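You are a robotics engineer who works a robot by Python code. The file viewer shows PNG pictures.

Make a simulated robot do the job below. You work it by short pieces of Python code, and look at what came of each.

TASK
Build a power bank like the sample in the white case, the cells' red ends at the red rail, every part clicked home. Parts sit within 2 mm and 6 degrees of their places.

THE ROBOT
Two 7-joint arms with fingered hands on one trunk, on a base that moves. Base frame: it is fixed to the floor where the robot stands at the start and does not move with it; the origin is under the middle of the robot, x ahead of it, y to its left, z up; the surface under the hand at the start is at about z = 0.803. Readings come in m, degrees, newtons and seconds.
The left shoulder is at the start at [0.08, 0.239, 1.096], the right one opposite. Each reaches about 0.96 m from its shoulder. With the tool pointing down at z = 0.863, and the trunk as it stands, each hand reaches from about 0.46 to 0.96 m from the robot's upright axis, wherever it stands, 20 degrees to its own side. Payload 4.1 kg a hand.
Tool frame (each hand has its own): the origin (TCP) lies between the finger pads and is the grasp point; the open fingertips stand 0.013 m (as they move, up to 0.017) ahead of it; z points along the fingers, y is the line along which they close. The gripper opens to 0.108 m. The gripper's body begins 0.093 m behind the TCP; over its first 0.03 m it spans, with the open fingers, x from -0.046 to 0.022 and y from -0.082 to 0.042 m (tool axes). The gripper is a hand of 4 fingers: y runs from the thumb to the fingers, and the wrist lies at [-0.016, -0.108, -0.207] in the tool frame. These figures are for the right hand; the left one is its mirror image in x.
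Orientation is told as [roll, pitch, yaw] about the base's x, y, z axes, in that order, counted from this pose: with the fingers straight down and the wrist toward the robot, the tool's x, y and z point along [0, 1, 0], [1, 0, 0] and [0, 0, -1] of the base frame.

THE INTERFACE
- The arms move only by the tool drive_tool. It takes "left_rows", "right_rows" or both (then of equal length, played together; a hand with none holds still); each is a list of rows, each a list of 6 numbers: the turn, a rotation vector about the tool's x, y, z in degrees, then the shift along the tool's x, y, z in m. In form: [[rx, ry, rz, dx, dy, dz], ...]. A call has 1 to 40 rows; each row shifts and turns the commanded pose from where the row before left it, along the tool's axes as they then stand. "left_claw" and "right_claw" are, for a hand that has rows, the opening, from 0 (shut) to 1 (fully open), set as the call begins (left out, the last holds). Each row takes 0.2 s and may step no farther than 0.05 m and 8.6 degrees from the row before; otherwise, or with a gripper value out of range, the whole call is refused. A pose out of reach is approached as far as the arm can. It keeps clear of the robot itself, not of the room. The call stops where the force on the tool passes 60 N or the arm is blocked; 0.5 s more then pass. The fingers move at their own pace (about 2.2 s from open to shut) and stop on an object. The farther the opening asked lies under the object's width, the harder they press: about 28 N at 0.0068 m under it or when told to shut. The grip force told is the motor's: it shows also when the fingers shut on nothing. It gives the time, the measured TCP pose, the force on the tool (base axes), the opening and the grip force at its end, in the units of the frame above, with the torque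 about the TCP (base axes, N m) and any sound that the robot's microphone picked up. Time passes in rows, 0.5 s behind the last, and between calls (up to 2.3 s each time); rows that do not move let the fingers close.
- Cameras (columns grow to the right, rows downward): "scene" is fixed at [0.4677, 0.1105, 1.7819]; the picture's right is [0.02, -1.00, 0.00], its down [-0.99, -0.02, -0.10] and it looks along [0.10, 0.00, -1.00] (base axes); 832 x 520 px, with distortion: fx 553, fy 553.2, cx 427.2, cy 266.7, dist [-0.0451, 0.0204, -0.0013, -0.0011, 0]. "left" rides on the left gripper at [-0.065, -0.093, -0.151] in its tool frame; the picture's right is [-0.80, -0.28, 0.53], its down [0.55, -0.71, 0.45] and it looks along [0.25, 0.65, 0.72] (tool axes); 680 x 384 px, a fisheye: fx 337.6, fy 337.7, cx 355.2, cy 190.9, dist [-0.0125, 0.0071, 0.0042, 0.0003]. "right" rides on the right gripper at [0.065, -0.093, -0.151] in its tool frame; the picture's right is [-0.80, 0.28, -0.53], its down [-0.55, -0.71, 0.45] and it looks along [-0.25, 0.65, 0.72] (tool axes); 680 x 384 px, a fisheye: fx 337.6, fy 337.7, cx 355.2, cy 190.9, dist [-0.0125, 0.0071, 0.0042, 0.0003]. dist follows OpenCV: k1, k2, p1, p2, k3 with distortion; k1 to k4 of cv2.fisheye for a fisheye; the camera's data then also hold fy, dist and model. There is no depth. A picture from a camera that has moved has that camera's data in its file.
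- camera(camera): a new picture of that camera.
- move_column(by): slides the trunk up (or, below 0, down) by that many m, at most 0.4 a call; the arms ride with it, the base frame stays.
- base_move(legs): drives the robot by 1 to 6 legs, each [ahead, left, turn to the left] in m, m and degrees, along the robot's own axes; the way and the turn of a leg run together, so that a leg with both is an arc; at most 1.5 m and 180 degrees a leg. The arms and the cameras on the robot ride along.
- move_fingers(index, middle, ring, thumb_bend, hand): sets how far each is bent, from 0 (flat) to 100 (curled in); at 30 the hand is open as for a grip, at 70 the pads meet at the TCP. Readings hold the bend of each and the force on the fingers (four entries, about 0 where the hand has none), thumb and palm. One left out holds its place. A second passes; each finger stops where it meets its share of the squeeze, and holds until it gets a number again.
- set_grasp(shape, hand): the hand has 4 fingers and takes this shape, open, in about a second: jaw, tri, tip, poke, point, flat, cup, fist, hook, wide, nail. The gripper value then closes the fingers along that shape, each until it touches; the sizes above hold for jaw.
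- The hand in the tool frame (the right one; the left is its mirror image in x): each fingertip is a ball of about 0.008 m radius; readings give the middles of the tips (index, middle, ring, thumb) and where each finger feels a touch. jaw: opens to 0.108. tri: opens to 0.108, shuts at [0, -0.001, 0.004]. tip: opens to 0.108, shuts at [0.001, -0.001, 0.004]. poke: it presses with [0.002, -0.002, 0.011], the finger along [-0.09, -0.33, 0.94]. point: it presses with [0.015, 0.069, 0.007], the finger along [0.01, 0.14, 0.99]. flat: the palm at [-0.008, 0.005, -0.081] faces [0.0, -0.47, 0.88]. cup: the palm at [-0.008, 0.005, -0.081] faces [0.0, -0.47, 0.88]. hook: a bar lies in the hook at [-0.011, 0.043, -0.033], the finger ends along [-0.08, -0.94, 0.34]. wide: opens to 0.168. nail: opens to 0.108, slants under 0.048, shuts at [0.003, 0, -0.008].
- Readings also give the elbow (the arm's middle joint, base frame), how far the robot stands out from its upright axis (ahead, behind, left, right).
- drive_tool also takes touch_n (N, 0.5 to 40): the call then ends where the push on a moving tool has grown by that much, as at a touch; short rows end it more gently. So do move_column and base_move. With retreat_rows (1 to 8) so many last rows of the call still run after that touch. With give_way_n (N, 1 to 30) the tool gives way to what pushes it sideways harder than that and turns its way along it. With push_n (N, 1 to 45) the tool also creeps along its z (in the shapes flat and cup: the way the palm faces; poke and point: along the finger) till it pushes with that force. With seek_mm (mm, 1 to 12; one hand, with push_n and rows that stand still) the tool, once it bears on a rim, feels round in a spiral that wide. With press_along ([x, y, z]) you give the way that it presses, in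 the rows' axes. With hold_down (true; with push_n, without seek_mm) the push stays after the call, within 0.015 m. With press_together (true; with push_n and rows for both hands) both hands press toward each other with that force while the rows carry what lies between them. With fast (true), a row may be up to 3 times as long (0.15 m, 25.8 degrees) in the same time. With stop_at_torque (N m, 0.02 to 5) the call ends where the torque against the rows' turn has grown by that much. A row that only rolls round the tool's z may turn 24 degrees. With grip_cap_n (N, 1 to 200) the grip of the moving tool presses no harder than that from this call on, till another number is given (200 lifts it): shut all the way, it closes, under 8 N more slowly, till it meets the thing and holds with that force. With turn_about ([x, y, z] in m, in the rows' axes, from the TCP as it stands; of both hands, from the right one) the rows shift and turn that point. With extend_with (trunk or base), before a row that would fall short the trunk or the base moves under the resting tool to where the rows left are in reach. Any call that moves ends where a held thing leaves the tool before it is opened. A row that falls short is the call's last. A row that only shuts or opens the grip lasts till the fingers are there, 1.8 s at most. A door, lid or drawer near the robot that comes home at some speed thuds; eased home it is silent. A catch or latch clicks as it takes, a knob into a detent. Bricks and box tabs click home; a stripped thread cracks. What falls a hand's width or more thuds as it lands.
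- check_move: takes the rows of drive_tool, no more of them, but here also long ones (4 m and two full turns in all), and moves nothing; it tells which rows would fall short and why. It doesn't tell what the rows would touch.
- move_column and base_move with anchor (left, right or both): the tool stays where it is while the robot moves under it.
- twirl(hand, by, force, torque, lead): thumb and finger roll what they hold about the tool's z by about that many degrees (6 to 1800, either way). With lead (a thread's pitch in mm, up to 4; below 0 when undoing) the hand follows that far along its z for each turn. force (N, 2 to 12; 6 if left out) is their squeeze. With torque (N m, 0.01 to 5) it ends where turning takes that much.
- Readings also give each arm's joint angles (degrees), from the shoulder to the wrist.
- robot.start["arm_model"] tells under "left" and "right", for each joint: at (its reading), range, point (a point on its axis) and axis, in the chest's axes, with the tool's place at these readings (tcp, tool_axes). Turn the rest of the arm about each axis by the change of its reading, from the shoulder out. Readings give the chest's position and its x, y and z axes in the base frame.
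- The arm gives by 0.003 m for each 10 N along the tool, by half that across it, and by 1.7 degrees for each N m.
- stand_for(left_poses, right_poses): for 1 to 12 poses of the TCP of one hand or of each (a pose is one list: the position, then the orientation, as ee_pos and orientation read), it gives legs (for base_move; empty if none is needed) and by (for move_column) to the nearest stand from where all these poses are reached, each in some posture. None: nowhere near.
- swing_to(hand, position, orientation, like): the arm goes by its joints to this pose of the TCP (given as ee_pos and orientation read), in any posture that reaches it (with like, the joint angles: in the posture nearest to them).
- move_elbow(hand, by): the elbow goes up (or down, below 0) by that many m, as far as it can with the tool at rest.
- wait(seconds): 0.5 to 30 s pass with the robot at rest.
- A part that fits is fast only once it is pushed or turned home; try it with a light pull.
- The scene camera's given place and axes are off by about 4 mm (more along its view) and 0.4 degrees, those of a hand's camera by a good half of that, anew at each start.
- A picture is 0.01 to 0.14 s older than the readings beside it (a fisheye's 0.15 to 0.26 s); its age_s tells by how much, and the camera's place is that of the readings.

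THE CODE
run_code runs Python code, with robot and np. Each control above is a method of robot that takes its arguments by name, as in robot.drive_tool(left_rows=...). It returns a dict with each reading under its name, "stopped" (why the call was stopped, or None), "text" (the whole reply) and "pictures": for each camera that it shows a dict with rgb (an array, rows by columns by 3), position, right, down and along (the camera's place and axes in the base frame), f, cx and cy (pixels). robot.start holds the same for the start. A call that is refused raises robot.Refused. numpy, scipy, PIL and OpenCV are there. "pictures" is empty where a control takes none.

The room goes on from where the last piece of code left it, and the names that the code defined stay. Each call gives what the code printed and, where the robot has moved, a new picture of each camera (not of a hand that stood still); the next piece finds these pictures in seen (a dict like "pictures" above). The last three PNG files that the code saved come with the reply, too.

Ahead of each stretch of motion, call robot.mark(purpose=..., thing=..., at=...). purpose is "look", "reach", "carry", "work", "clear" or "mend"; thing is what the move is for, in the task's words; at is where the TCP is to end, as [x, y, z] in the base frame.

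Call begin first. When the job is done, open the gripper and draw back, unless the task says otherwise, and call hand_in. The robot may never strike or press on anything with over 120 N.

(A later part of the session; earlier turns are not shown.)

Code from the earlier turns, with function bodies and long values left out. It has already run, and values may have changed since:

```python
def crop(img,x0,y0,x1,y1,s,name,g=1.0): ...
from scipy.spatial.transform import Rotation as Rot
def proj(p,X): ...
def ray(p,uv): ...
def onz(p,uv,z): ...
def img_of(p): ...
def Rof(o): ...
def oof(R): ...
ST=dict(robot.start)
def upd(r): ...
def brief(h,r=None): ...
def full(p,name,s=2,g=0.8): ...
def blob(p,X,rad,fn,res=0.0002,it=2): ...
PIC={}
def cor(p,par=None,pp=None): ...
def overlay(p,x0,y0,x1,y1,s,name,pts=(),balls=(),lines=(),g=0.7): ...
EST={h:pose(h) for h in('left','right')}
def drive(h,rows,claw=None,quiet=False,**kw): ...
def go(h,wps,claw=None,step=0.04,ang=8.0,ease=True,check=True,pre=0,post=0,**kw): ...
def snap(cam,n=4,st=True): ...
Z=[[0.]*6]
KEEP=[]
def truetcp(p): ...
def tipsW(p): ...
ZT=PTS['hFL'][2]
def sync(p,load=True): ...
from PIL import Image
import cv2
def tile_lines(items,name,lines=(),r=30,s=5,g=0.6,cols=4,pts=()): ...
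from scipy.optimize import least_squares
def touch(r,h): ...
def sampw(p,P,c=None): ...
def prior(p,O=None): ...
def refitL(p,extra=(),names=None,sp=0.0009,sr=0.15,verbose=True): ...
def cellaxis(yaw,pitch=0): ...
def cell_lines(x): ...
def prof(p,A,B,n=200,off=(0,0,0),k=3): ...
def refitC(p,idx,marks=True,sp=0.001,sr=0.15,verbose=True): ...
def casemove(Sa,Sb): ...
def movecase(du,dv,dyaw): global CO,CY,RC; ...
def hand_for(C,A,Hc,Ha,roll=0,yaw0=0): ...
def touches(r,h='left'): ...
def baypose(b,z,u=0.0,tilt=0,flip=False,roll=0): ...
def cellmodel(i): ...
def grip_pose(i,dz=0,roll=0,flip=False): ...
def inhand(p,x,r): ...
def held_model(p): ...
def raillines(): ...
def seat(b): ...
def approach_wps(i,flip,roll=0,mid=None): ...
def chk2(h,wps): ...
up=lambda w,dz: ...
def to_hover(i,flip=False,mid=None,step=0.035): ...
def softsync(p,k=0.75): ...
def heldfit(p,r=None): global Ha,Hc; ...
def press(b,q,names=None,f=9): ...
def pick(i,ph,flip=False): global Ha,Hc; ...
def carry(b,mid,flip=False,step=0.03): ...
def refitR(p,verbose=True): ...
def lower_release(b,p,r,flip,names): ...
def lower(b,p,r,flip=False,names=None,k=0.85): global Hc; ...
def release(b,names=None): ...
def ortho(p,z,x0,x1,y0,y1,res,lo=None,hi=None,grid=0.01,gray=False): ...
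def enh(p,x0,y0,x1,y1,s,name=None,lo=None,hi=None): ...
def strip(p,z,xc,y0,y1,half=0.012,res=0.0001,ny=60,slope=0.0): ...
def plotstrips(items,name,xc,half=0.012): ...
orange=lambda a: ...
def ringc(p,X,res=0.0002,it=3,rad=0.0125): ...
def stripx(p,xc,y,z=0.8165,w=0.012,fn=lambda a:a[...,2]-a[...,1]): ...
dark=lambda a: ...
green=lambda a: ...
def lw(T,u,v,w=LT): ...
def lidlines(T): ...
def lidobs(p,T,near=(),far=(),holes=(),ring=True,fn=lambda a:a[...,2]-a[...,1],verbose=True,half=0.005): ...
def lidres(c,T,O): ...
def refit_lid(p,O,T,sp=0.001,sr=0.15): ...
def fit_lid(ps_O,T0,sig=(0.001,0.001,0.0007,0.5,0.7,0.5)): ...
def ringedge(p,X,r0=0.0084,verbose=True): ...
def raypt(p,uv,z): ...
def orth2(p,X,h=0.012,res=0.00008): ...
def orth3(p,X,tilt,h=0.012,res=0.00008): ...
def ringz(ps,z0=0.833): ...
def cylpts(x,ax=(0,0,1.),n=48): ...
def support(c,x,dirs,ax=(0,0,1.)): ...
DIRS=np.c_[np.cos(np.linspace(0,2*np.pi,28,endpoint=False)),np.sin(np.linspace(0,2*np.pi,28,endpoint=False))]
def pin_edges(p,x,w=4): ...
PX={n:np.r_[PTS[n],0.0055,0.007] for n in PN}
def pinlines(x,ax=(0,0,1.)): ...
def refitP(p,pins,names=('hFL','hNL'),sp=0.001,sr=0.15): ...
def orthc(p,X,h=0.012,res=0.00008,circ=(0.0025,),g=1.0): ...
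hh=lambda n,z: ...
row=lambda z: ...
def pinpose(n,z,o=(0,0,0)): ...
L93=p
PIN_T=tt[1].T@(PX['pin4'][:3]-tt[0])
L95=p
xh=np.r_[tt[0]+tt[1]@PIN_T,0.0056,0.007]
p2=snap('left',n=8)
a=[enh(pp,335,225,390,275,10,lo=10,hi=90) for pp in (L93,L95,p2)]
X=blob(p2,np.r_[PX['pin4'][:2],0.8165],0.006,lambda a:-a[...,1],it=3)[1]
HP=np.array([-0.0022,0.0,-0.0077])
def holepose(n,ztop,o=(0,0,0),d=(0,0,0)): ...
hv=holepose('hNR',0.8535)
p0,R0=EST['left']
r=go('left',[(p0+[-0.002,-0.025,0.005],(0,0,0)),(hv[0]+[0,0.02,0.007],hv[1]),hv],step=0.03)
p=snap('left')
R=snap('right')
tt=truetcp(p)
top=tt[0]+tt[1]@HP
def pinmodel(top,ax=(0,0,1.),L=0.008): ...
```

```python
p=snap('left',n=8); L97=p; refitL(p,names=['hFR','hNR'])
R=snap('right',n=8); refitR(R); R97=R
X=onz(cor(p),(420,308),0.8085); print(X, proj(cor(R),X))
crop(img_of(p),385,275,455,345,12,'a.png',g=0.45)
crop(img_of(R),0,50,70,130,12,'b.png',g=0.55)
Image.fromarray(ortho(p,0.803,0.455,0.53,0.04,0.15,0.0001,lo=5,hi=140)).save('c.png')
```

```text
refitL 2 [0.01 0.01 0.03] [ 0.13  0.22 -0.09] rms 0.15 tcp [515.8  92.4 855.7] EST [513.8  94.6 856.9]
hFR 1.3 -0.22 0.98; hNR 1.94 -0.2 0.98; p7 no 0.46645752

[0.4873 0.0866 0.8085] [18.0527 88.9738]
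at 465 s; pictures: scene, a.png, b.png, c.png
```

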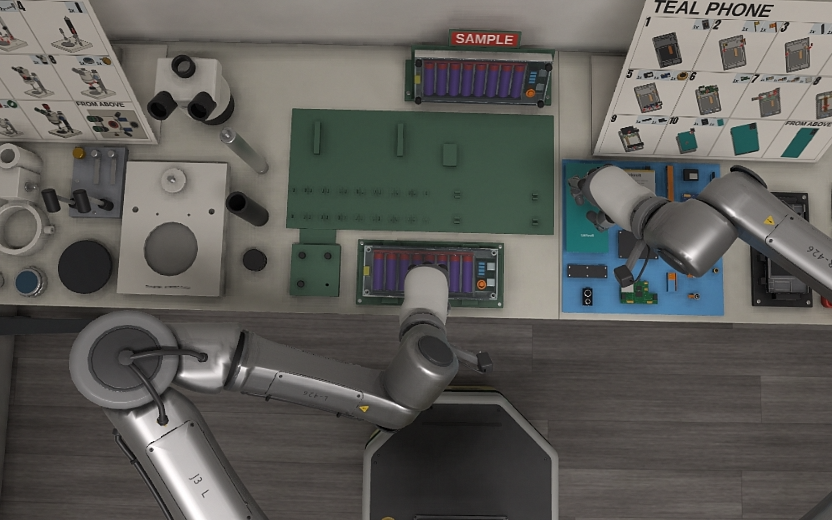

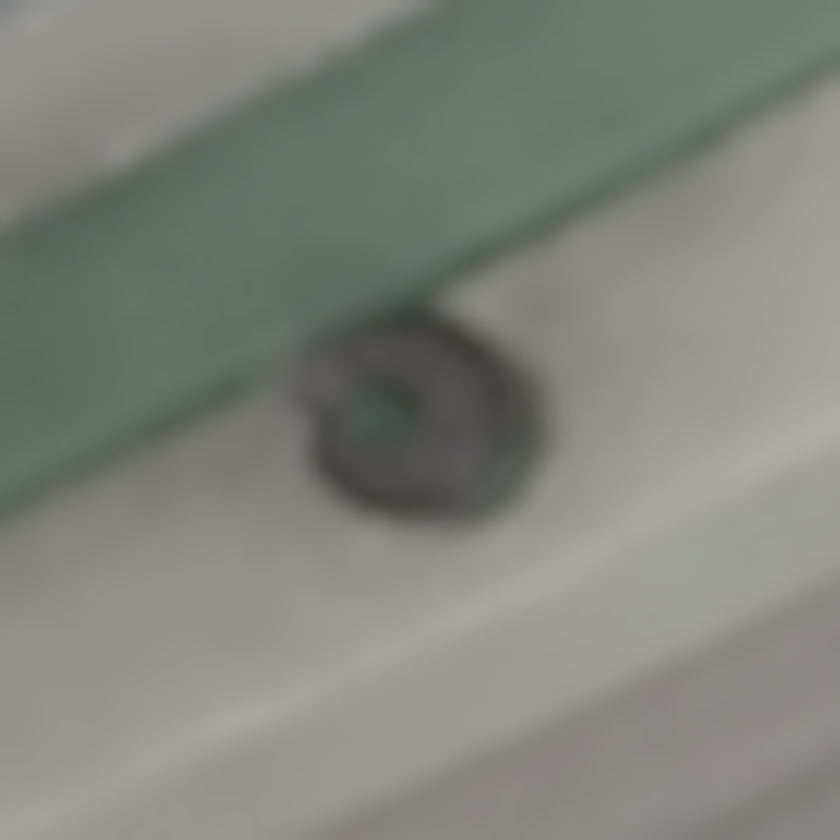

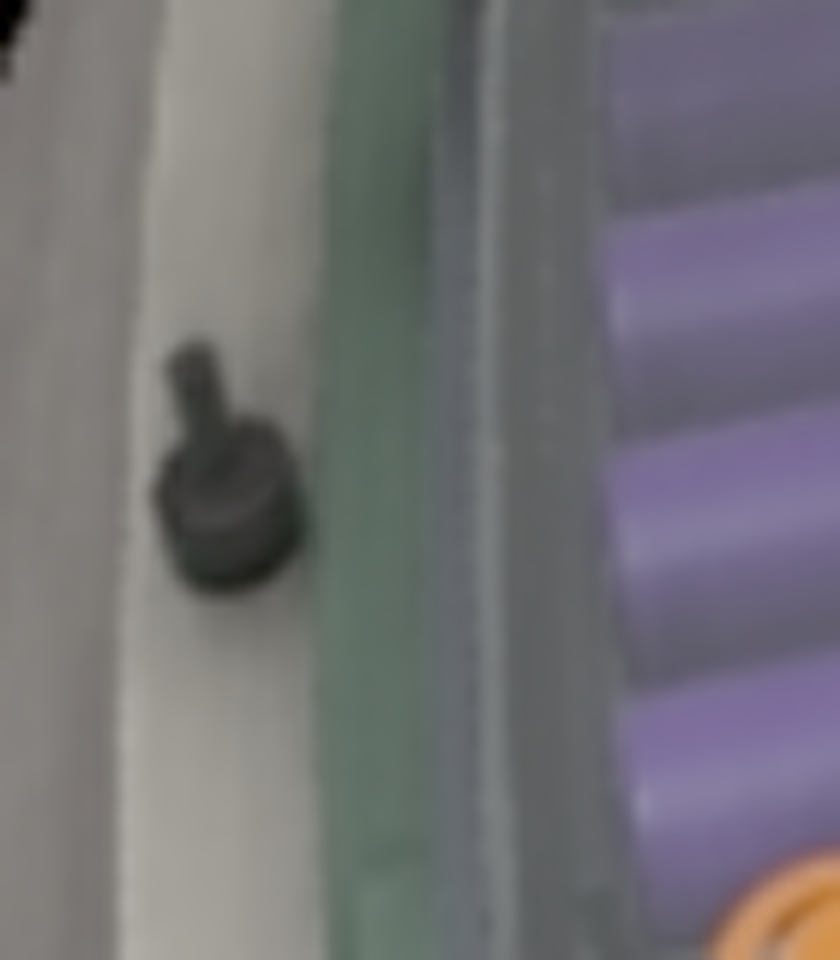

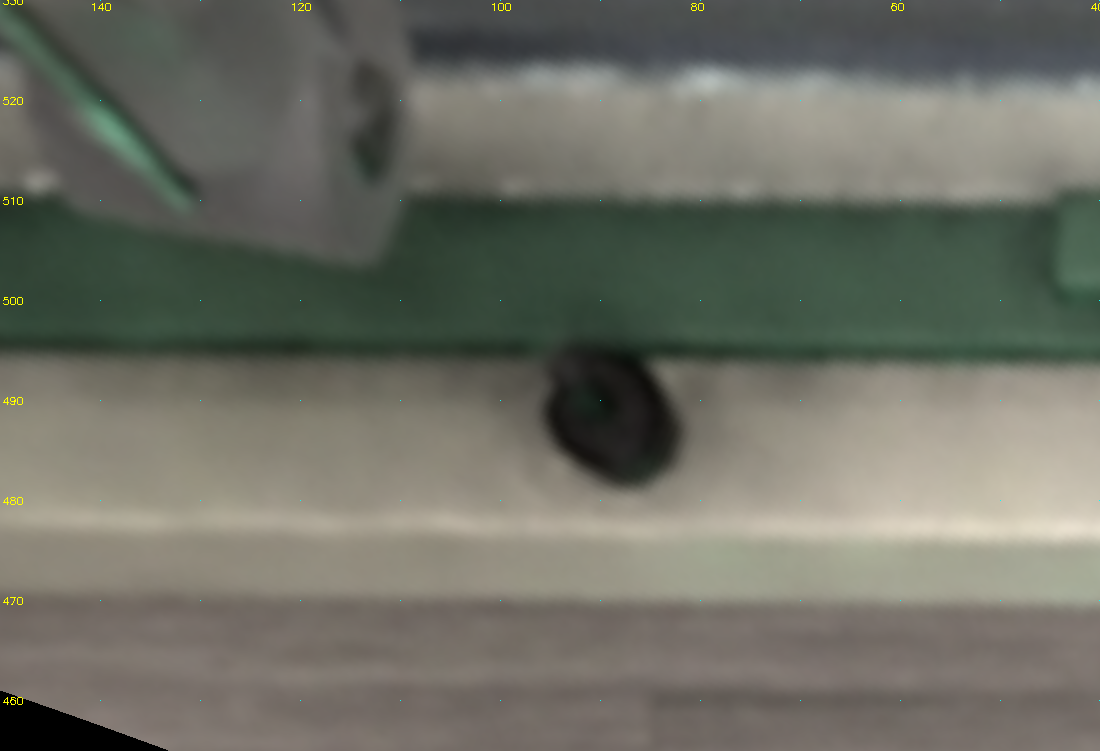

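```python
def pinmodel2(top,ax,L=0.0105,rs=0.0021): return pinlines(np.r_[top,0.0056,0.008],ax)+pinlines(np.r_[top-0.008*np.array(ax),rs,L],ax)
XP=np.array([0.4866,0.0868,0.803])
tile_lines([(L97,XP+[0,0,0.008]),(R97,XP+[0,0,0.008])],'a.png',lines=pinmodel2(XP,(0,0,-1.)),r=20,s=13,g=0.5,cols=2)
tile_lines([(L97,XP+[0,0,0.008]),(R97,XP+[0,0,0.008])],'b.png',r=20,s=13,g=0.5,cols=2)
```

```text
at 465 s; pictures: a.png, b.png
```

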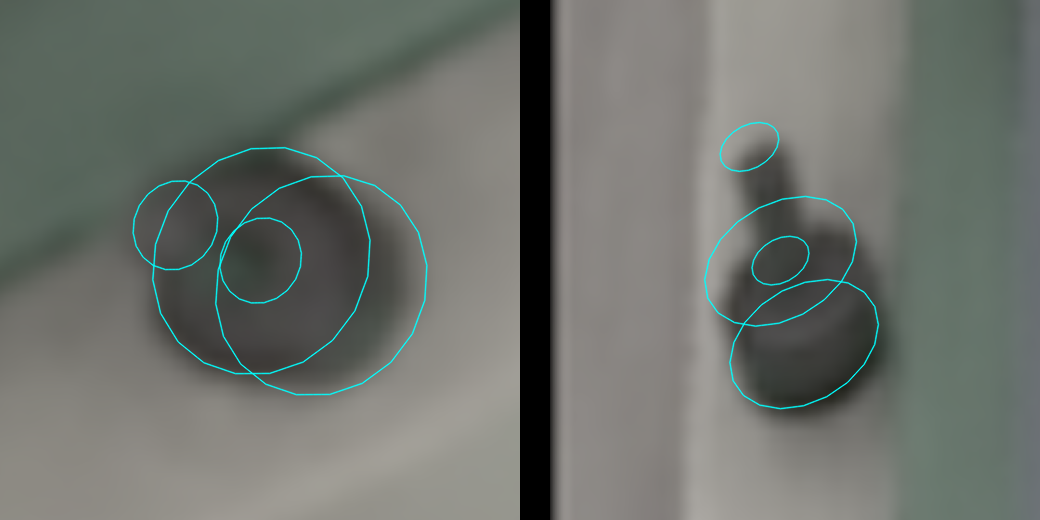

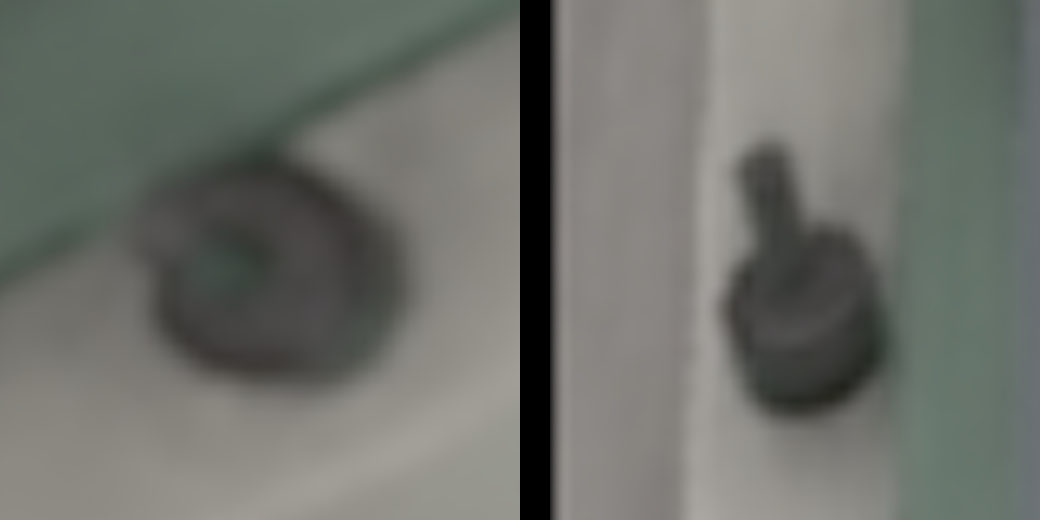

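```python
def Rz_y(z,y):
    z=np.array(z,float); z/=np.linalg.norm(z); y=np.array(y,float); y-=z*(y@z); y/=np.linalg.norm(y); return np.c_[np.cross(y,z),y,z]
def longrows(h,poses):
    p,R=EST[h]; rows=[]
    for pos,R2 in poses:
        pos=np.array(pos,float); rv=Rot.from_matrix(R.T@R2).as_rotvec()
        rows.append([float(x) for x in list(np.degrees(rv))+list(R.T@(pos-p))]); p,R=pos,R2
    return rows
def chkb(L=None,Rr=None):
    a={}
    if L: a['left_rows']=longrows('left',L)
    if Rr: a['right_rows']=longrows('right',Rr)
    return robot.check_move(**a)['text']
print(EST['right'][0],oof(EST['right'][1]),ST['right_joints'] if 'right_joints' in ST else [k for k in ST])
Hc_=np.array([0.68,0.03,0.91])
print('left pick yaw-90',chkb(L=[((0.487,0.087,0.86),Rof((0,0,-90))),((0.487,0.087,0.82),Rof((0,0,-90)))]))
print('right pick yaw90',chkb(Rr=[((0.487,-0.03,0.87),Rof((0,0,90)))]))
for nm,y in [('back',(1,0,0)),('up45',(1,0,-1)),('up',(0,0,-1))]:
    print('L',nm,chkb(L=[(Hc_+[0,0.03,0],Rz_y((0,-1,0),y))]))
    print('R',nm,chkb(Rr=[(Hc_-[0,0.03,0],Rz_y((0,1,0),y))]))
```

```text
[ 0.655 -0.15   0.89 ] [ 0.  0. 35.] ['stopped', 'text', 'time', 'left_ee_pos', 'left_orientation', 'left_ft_force', 'left_torque', 'left_width', 'left_grip_force', 'left_shape', 'left_bend', 'left_finger forces', 'left_fingertips', 'left_joint angles', 'left_elbow', 'right_ee_pos', 'right_orientation', 'right_ft_force', 'right_torque', 'right_width', 'right_grip_force', 'right_shape', 'right_bend', 'right_finger forces', 'right_fingertips', 'right_joint angles', 'right_elbow', 'trunk travel left (down, up)', 'robot x, y, heading', 'stands out', 'chest position', 'chest axes', 'pictures', 'arm_model', "right joints allow a turn about the tool's z of", 'left_mean force', 'right_mean force', 'right_touch',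 'stopped in row 4 (right hand)', 'stopped in row 6 (right hand)', 'heard', 'stopped in row 9 (right hand)', 'stopped in row 5 (right hand)', 'stopped in row 7 (right hand)', 'stopped in row 8 (right hand)', 'stopped in row 3 (right hand)', "left joints allow a turn about the tool's z of", 'left_touch', 'stopped in row 5 (left hand)', 'stopped in row 9 (left hand)', 'stopped in row 11 (left hand)', 'stopped in row 4 (left hand)', 'stopped in row 8 (left hand)', 'stopped in row 7 (left hand)', 'stopped in row 6 (left hand)', 'stopped in row 12 (left hand)']
left pick yaw-90 every row is in reach
left fingertips at the last pose, as now bent (base frame): [[0.484, 0.082, 0.825], [0.498, 0.089, 0.881], [0.517, 0.091, 0.889], [0.485, 0.093, 0.827]]
right pick yaw90 right hand would fall short: row 1 (row 1: joint 7 at its end (1 is at the shoulder); short by 0.147 m and 41.0 degrees; another posture of the arm reaches the last pose; with extend_with the robot looks for a place from which the rows are in reach)
right fingertips at the last pose, as now bent (base frame): [[0.487, -0.015, 0.876], [0.497, -0.035, 0.92], [0.515, -0.039, 0.929], [0.487, -0.045, 0.877]]
L back every row is in reach
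left fingertips at the last pose, as now bent (base frame): [[0.687, 0.067, 0.912], [0.68, 0.123, 0.898], [0.678, 0.131, 0.879], [0.676, 0.069, 0.91]]
R back every row is in reach
right fingertips at the last pose, as now bent (base frame): [[0.696, -0.009, 0.912], [0.677, -0.053, 0.901], [0.673, -0.062, 0.883], [0.666, -0.01, 0.911]]
L up45 every row is in reach
left fingertips at the last pose, as now bent (base frame): [[0.689, 0.067, 0.907], [0.674, 0.123, 0.902], [0.659, 0.131, 0.89], [0.68, 0.069, 0.914]]
R up45 every row is in reach
right fingertips at the last pose, as now bent (base frame): [[0.694, -0.009, 0.901], [0.672, -0.053, 0.906], [0.656, -0.062, 0.896], [0.672, -0.01, 0.921]]
L up every row is in reach
left fingertips at the last pose, as now bent (base frame): [[0.687, 0.067, 0.902], [0.673, 0.123, 0.909], [0.654, 0.131, 0.911], [0.685, 0.069, 0.913]]
R up every row is in reach
right fingertips at the last pose, as now bent (base frame): [[0.684, -0.009, 0.895], [0.672, -0.053, 0.914], [0.654, -0.062, 0.918], [0.682, -0.01, 0.925]]
at 465 s; pictures: scene
```

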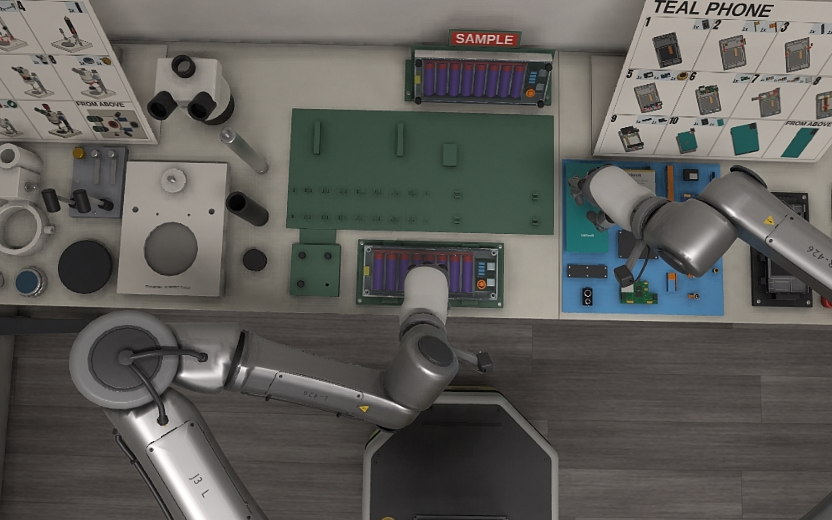

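```python
for hc in ([0.68,0.03,0.91],[0.70,0.0,0.90]):
  hc=np.array(hc)
  for nm,yl,yr in [('L back R up',(1,0,0),(0,0,-1)),('L up R back',(0,0,-1),(1,0,0))]:
    for gap in (-0.005,0.007):
        RL=Rz_y((0,-1,0),yl); RR=Rz_y((0,1,0),yr)
        t=chkb(L=[(hc+[0,0.05,0],RL),(hc+[0,gap/2,0],RL)],Rr=[(hc-[0,0.06,0],RR),(hc-[0,gap/2,0],RR)])
        print(hc,nm,gap,t.split('\n')[0][:300])
print(ST['right_joint angles'],ST['left_joint angles'],ST['right_elbow'],ST['left_elbow'])
print([ (j['range']) for j in robot.start['arm_model']['right']['joints']] if 'joints' in robot.start['arm_model']['right'] else robot.start['arm_model']['right'])
```

```text
[0.68 0.03 0.91] L back R up -0.005 every row is in reach
[0.68 0.03 0.91] L back R up 0.007 every row is in reach
[0.68 0.03 0.91] L up R back -0.005 every row is in reach
[0.68 0.03 0.91] L up R back 0.007 every row is in reach
[0.7 0.  0.9] L back R up -0.005 every row is in reach
[0.7 0.  0.9] L back R up 0.007 every row is in reach
[0.7 0.  0.9] L up R back -0.005 every row is in reach
[0.7 0.  0.9] L up R back 0.007 every row is in reach
[94.4, 63.9, -99.2, 95.3, -87.4, 34.6, -161.5] [91.0, 54.8, -103.8, 142.5, 38.7, -79.6, 118.8] [0.3796, -0.4758, 1.2096] [0.4146, 0.4344, 1.1783]
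{'at': [82.51, 60.39, -39.47, 109.47, -107.34, 102.63, -120.33], 'range': [[-66.0, 170.0], [-23.0, 147.0], [-147.0, 147.0], [2.0, 144.0], [-164.0, 164.0], [-115.0, 115.0], [-172.0, 172.0]], 'point': [[0.0661, -0.1666, 0.0004], [0.0876, -0.2346, 0.0185], [0.1705, -0.3129, 0.0315], [0.3809, -0.4752, 0.0791], [0.4353, -0.3997, 0.1382], [0.4487, -0.1778, 0.2104], [0.482, -0.1777, 0.1667]], 'axis': [[-0.0011, -0.9556, 0.2947], [-0.1269, -0.2922, -0.9479], [0.7224, -0.6821, 0.1136], [-0.444, -0.3317, 0.8324], [0.2589, 0.8418, 0.4736], [-0.6865, 0.5053, -0.5229], [0.6064, 0.0011, -0.7951]], 'slides': [False, False, False, False, False, False, False], 'tcp': [0.5581, -0.1613, 0.0041], 'tool_axes': [[-0.0004, 1.0, 0.001], [1.0, 0.0004, 0.0058], [0.0058, 0.0011, -1.0]]}
at 465 s; pictures: scene
```

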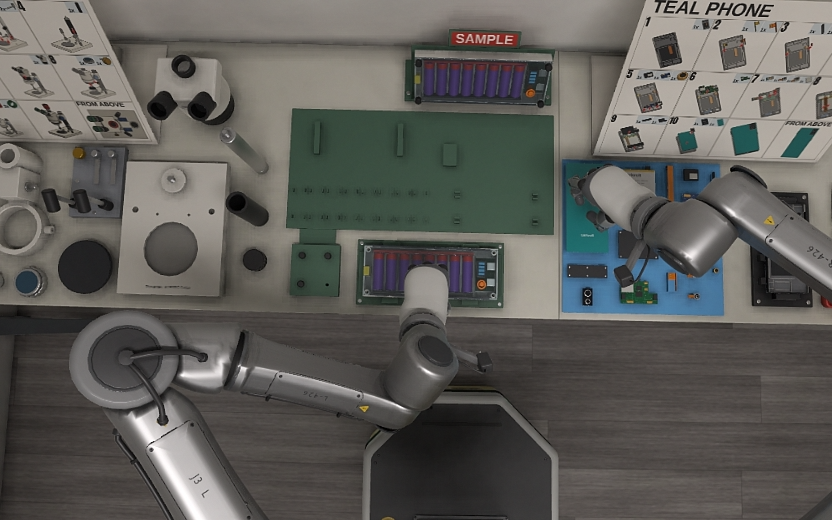

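```python
tt=truetcp(L97)
def toolgrid(p,tt,x,name,y0=-0.07,y1=0.07,z0=-0.09,z1=0.015,res=0.00015):
    Y,Zz=np.meshgrid(np.arange(y0,y1,res),np.arange(z0,z1,res)); P=tt[0]+x*tt[1][:,0]+Y[...,None]*tt[1][:,1]+Zz[...,None]*tt[1][:,2]
    im,ok=sampw(p,P); a=((np.clip(im/200,0,1)**0.7*255)*ok[...,None]).astype(np.uint8).copy()
    for y in np.arange(np.ceil(y0*100),y1*100):
        for z in np.arange(np.ceil(z0*100),z1*100): cv2.circle(a,(int((y/100-y0)/res),int((z/100-z0)/res)),1,(0,255,255),-1)
        cv2.putText(a,'%d'%(y*10),(int((y/100-y0)/res)-8,a.shape[0]-4),0,0.35,(255,255,0),1)
    for z in np.arange(np.ceil(z0*100),z1*100): cv2.putText(a,'%d'%(z*10),(2,int((z/100-z0)/res)+4),0,0.35,(255,255,0),1)
    Image.fromarray(a).save(name)
toolgrid(R97,tt,-0.002,'a.png')
crop(img_of(L97),200,90,420,340,4,'b.png',g=0.55)
full(R97,'c.png',2,0.7)
```

```text
at 465 s; pictures: a.png, b.png, c.png
```

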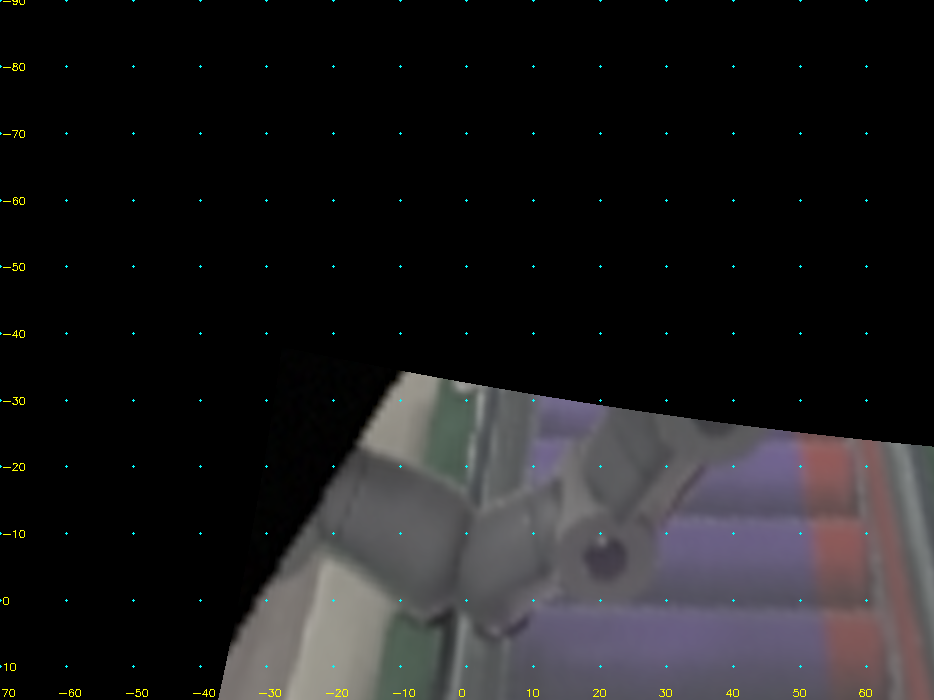

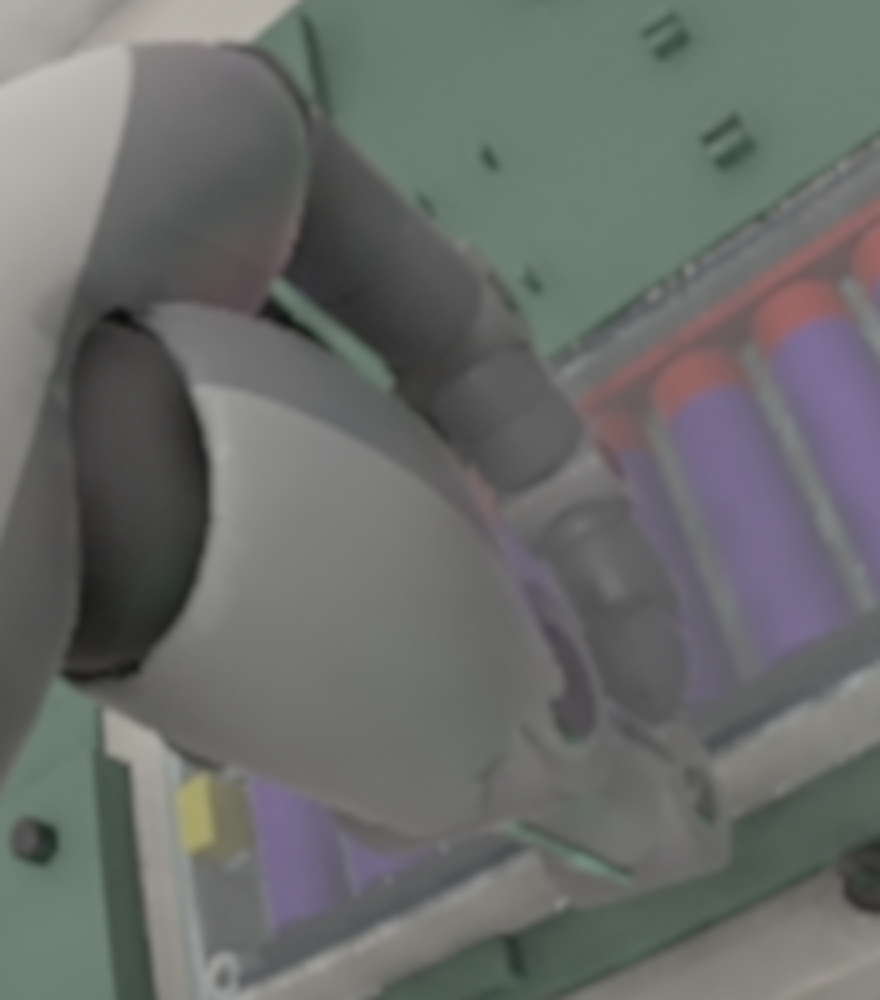

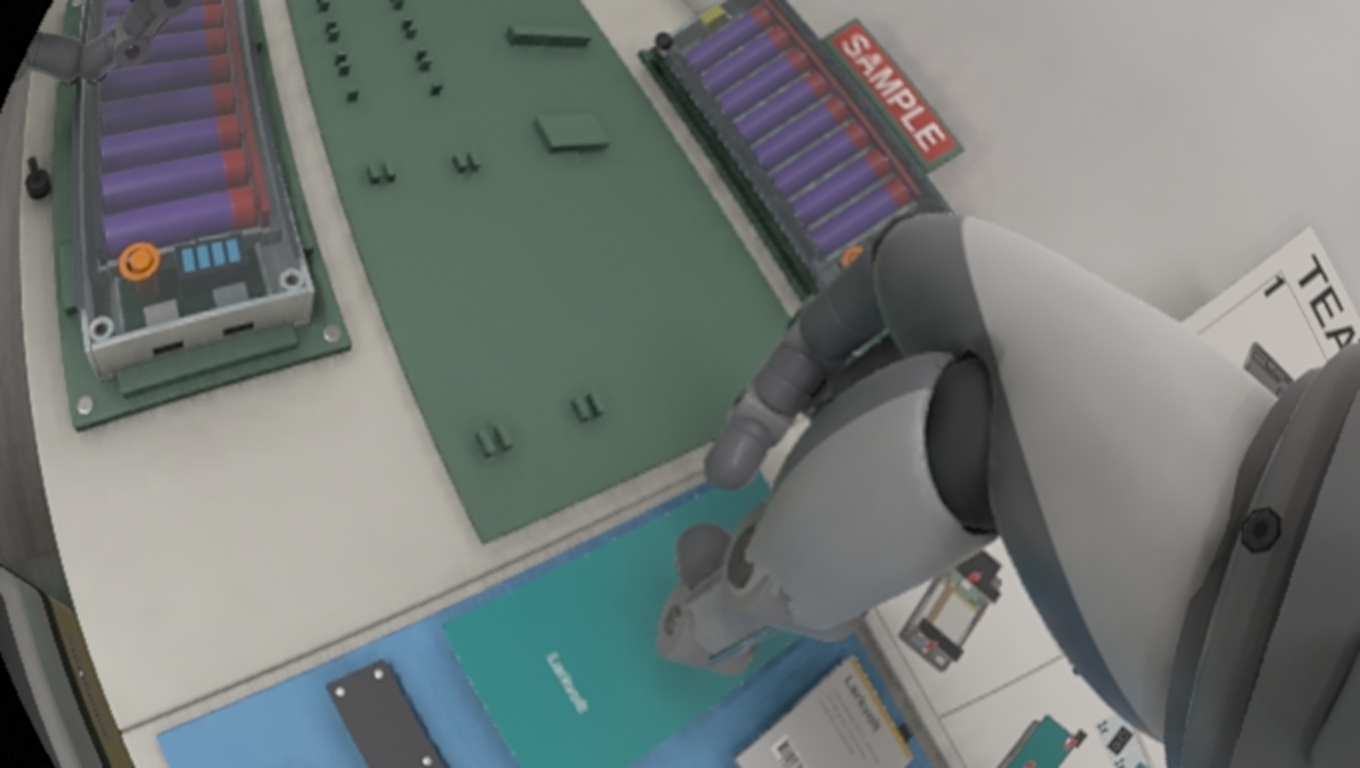

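```python
c=cor(R97); t0=np.array([0.5515,0.0339,0.8483]); R0=Rof((0,-4.4,1.7))
for uv in [(30+190/4,145/4),(30+365/4,155/4),(30+490/4,172/4),(30+462/4,270/4)]:
    for xx in (0.001,-0.009):
        d=ray(c,np.array(uv)); d=d[1] if isinstance(d,tuple) else d
        o=R0.T@(c['position']-t0); dd=R0.T@d; s=(xx-o[0])/dd[0]; print(np.round(uv),xx,((o+s*dd)*1000).round(1))
# thumb joint from both cameras now
print(tipsW(L97), ST['left_bend'])
```

```text
[78. 36.] 0.001 [  1.   -2.7 -46. ]
[78. 36.] -0.009 [ -9.   -2.6 -54.1]
[121.  39.] 0.001 [  1.   26.8 -35.7]
[121.  39.] -0.009 [ -9.   25.4 -44.3]
[152.  43.] 0.001 [  1.   49.8 -26.1]
[152.  43.] -0.009 [ -9.   47.1 -35.2]
[146.  68.] 0.001 [ 1.  45.5 -2.7]
[146.  68.] -0.009 [ -9.   43.  -13.1]
[[0.5208 0.0869 0.8628]
 [0.5137 0.1027 0.9185]
 [0.5116 0.1206 0.9262]
 [0.5097 0.0897 0.8657]] [74.0, 100.0, 100.0, 28.0]
at 465 s; pictures: none, as the robot has not moved
```

```python
XP=np.array([0.4864,0.0870,0.803])
sync(L97,load=False)
TB=np.array([-0.0005,-0.0003,0.004])
def shankpose(zball,o=(0,0,-90)): return (np.r_[XP[:2],zball]-Rof(o)@TB,o)
robot.mark(purpose='mend',thing='pin',at=[float(x) for x in shankpose(0.8186)[0]])
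r=robot.set_grasp(shape='tip',hand='left'); upd(r)
hv=shankpose(0.8345)
r=go('left',[(np.array([0.492,0.088,0.858]),(0,0,-75)),(hv[0]+[0,0,0.008],hv[1]),hv],claw=0.14,step=0.012,grip_cap_n=8); touch(r,'left')
p=snap('left',n=6); L98=p; refitL(p,names=['hFR','hNR','hFL','hNL'])
tw=tipsW(p); print(((tw[[0,3]]-XP)*1000).round(1))
overlay(p,310,170,450,340,6,'a.png',lines=pinmodel2(XP,(0,0,-1.)),balls=[(tw[i],0.0075) for i in (0,3)],g=0.5)
R=snap('right',n=6); R98=R; refitR(R); overlay(R,0,20,90,130,9,'b.png',lines=pinmodel2(XP,(0,0,-1.)),balls=[(tw[i],0.0075) for i in (0,3)],g=0.55)
```

```text
t=469.8 left pos [487.8  88.6 837. ] ori [-0.2, 0.0, -89.8] F [0.2, 0.2, -0.2] T [0.03, -0.02, -0.03] w 0.0154 grip 0.0 ff [0.0, 0.1, 0.0, 0.0, 0.0, 0.1] stopped None
   | left joints allow a turn about the tool's z of: [0.0, -140.0]
['left_fingertips: [[-0.0001, 0.0152, 0.0039], [0.0091, -0.0041, -0.0509], [0.0263, -0.0077, -0.0596], [0.0007, -0.0153, 0.0033]]']
no marks
[[  0.9 -15.   30.6]
 [  1.6  15.5  31.2]]
hFR 1.32 -0.3 0.97; hNR 1.95 -0.28 0.98; p7 no 0.46506596
at 471 s; pictures: scene, left, a.png, b.png
```

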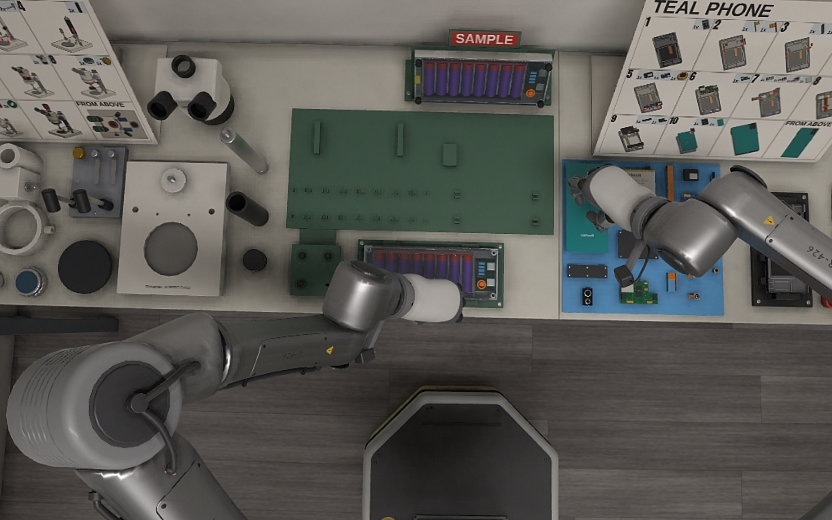

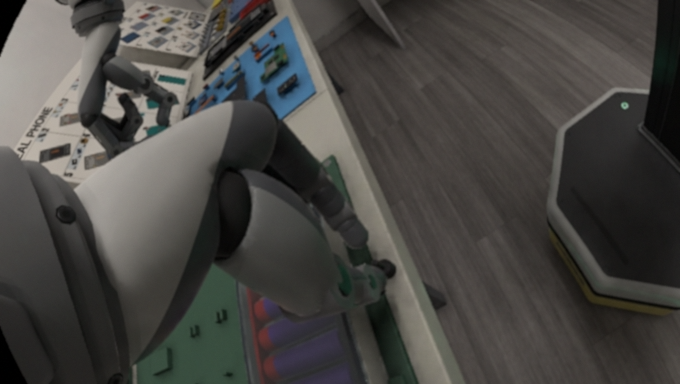

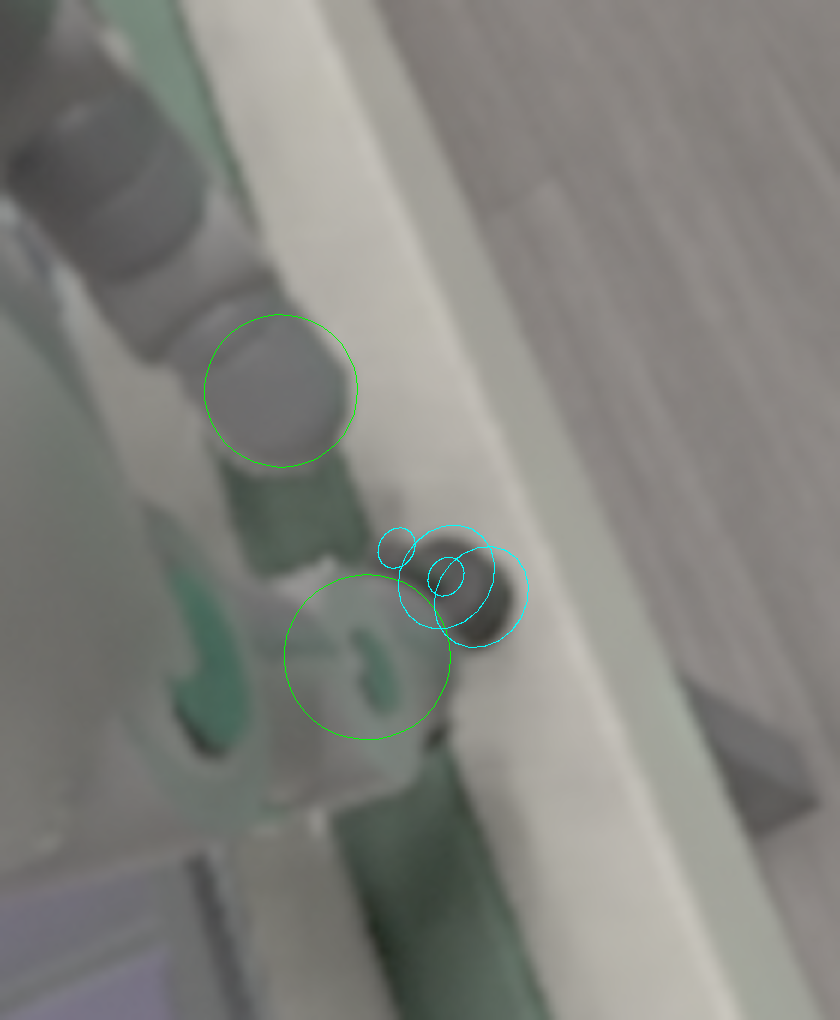

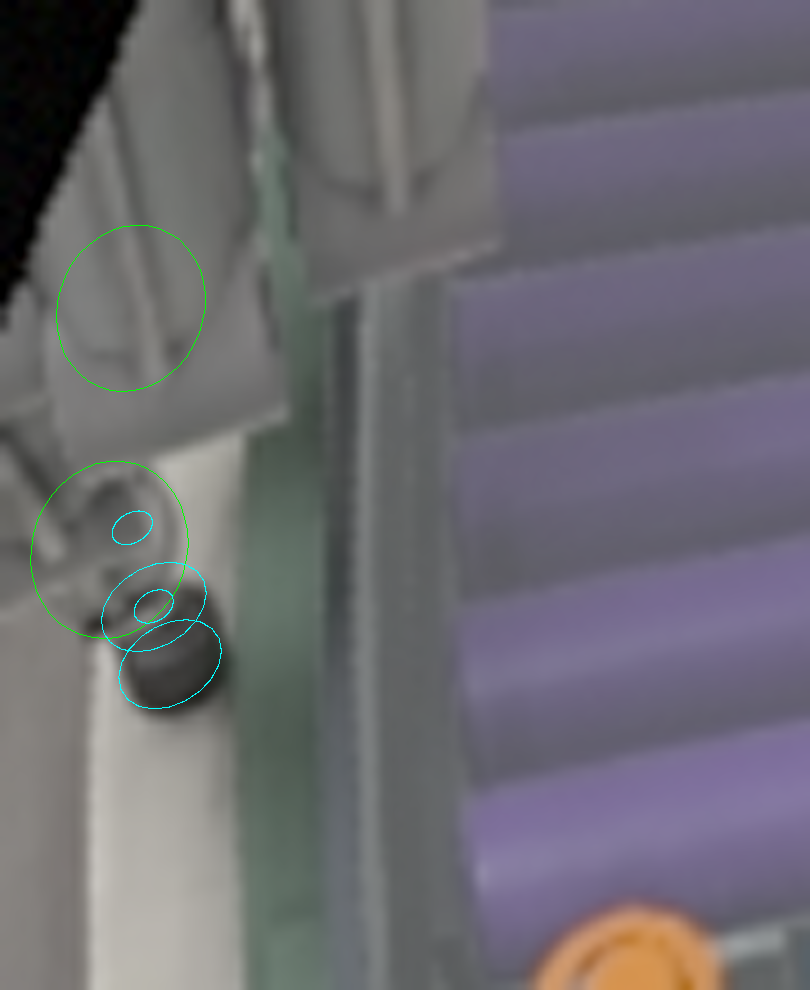

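```python
HH=0.0076; CH=0.0008; RH=0.0055; RS=0.0019; LS=0.0105
def circ(c,ax,r,n=48):
    ax=np.array(ax,float); a=np.array([0,1.,0]) if abs(ax[1])<0.8 else np.array([1.,0,0]); e1=np.cross(a,ax); e1/=np.linalg.norm(e1); e2=np.cross(ax,e1); t=np.linspace(0,2*np.pi,n,endpoint=False)[:,None]
    return c+r*(np.cos(t)*e1+np.sin(t)*e2)
def headpts(top,ax): ax=np.array(ax,float); return np.vstack([circ(top,ax,RH-CH),circ(top-CH*ax,ax,RH),circ(top-(HH-CH)*ax,ax,RH),circ(top-HH*ax,ax,RH-CH)])
def pinL(top,ax):
    ax=np.array(ax,float); L=[]
    for c,r in [(top,RH-CH),(top-CH*ax,RH),(top-(HH-CH)*ax,RH),(top-(HH+LS)*ax,RS)]:
        P=circ(c,ax,r,20); L+=[(P[i],P[(i+1)%20]) for i in range(20)]
    return L+[(top-HH*ax,top-(HH+LS)*ax)]
def dark_edges(p,pts,w=3,ratio=1.7,dirs=DIRS):
    c=cor(p); img=img_of(p).astype(np.float32).mean(-1); U=proj(c,pts); D=U@dirs.T; U=U[D.argmax(0)]; E=[]; s=np.arange(-w,w+0.01,0.2)
    for k,(u,d) in enumerate(zip(U,dirs)):
        P=(u+s[:,None]*d).astype(np.float32); l=cv2.remap(img,P[None,:,0],P[None,:,1],cv2.INTER_CUBIC)[0]
        j0=np.argmin(l[:len(s)*2//3]); lo=l[j0]; hi=l[-4:].mean()
        if hi<ratio*lo or hi-lo<12: continue
        h=(lo+hi)/2; j=j0+np.argmax(l[j0:]>h)
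        if j<=j0 or j>len(s)-5: continue
        E.append((k,(u+(s[j-1]+0.2*(h-l[j-1])/(l[j]-l[j-1]))*d)@d))
    return E
def fit_head(ps,top,ax,sig=(0.003,0.003,0.0002),ratio=1.7,sel=None,ws=(4,3,2.5)):
    x=np.zeros(5); ax=np.array(ax,float)
    for w in ws:
        EE=[(pp,[e for e in dark_edges(pp,headpts(top+x[:3],ax),w,ratio) if sel is None or sel(pp,e[0])]) for pp in ps]
        def fun(y):
            res=[]
            for i,(pp,E) in enumerate(EE):
                D=(proj(cor(pp),headpts(top+y[:3],ax))@DIRS.T).max(0); res+=[(D[k]+y[3+i]*1000-v)/0.4 for k,v in E]
            return np.r_[res,y[:3]/np.array(sig),y[3:]*1000/0.15]
        s=least_squares(fun,x,x_scale=1e-3,loss='soft_l1'); x=s.x
    print('  fit_head d',(x[:3]*1000).round(2),'bias px',(x[3:]*1000).round(2),'n',[[e[0] for e in E] for pp,E in EE],'rms',(0.4*np.std(s.fun[:-5])).round(2)); return top+x[:3]
X1=fit_head([L97],XP,(0,0,-1)); X3=fit_head([R97],XP,(0,0,-1)); X2=fit_head([p],XP,(0,0,-1),ratio=2.2)
tt=truetcp(p); print(tt[0],oof(tt[1]),EST['left'][0]); print(((tw[[0,3]]-X2)*1000).round(1))
tile_lines([(L97,X1+[0,0,0.008])],'b.png',lines=pinL(X1,(0,0,-1.)),r=20,s=13,g=0.5,cols=2)
tile_lines([(p,X2+[0,0,0.008])],'a.png',lines=pinL(X2,(0,0,-1.)),r=20,s=13,g=0.5,cols=2)
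```

```text
fit_head d [0.53 0.57 0.01] bias px [0.33 0.  ] n [[0, 1, 2, 3, 4, 5, 6, 7, 8, 9, 10, 11, 12, 13, 14, 18, 19, 20, 21, 22, 23, 24, 25, 26, 27]] rms 0.36
  fit_head d [ 1.26 -2.17 -0.  ] bias px [0.27 0.  ] n [[0, 1, 2, 3, 4, 5, 6, 7, 8, 9, 10, 11, 12, 13, 14, 15, 16, 17, 18, 21, 22, 23, 24, 25, 26, 27]] rms 0.14
  fit_head d [1.44 0.28 0.01] bias px [0.23 0.  ] n [[0, 1, 2, 3, 4, 5, 6, 18, 19, 20, 21, 22, 23, 24, 25, 26, 27]] rms 0.13
[0.4874 0.0871 0.8375] [ -0.1339   0.1017 -89.8292] [0.4869 0.0867 0.8385]
[[ -0.5 -15.3  30.6]
 [  0.2  15.2  31.2]]
at 471 s; pictures: b.png, a.png
```

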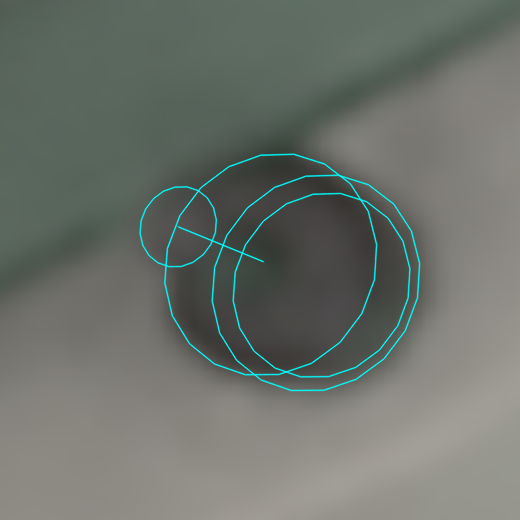

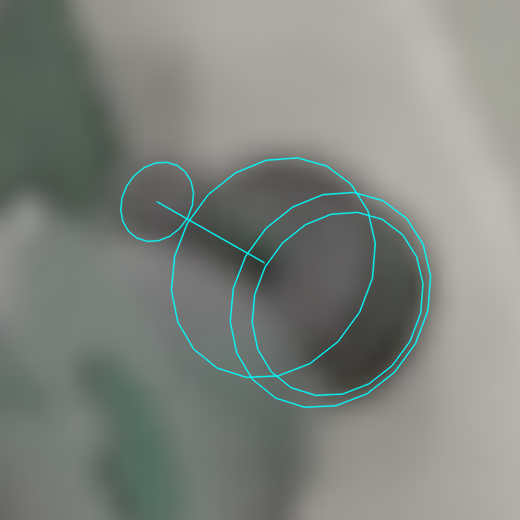

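```python
r=drive('left',[[0,0,0,0,0,0.004]]*3+[[0,0,0,0,0,0.002],[0,0,0,0,0,0.001]],touch_n=2); touch(r,'left')
p=snap('left',n=6); L99=p; PIC[id(p)]=prior(p); KEEP.append(p)
X2=fit_head([p],X2,(0,0,-1),ratio=2.2); tw=tipsW(p); print(((tw[[0,3]]-X2)*1000).round(1))
overlay(p,325,200,425,310,8,'a.png',lines=pinL(X2,(0,0,-1.)),balls=[(tw[i],0.0075) for i in (0,3)],g=0.5)
R=snap('right',n=6); R99=R; refitR(R); overlay(R,0,40,70,130,10,'b.png',lines=pinL(X3,(0,0,-1.)),g=0.55)
```

```text
t=472.2 left pos [486.8  88.8 821.8] ori [-0.2, 0.1, -89.8] F [-0.2, 0.3, 0.6] T [0.01, -0.01, -0.01] w 0.0154 grip 0.0 ff [0.0, 0.1, 0.0, 0.0, 0.0, 0.1] stopped None
   | left joints allow a turn about the tool's z of: [0.0, -140.0]
['left_fingertips: [[-0.0001, 0.0152, 0.0039], [0.0091, -0.0041, -0.0509], [0.0263, -0.0077, -0.0596], [0.0007, -0.0153, 0.0033]]']
  fit_head d [-1.11  0.37  0.  ] bias px [0.07 0.  ] n [[0, 1, 2, 3, 21, 22, 23, 24, 25, 26, 27]] rms 0.22
[[ -0.3 -15.7  15.3]
 [  0.4  14.8  16. ]]
hFR 1.31 -0.22 0.98; hNR 1.95 -0.19 0.98; p7 no 0.47271812
at 473 s; pictures: scene, left, a.png, b.png
```

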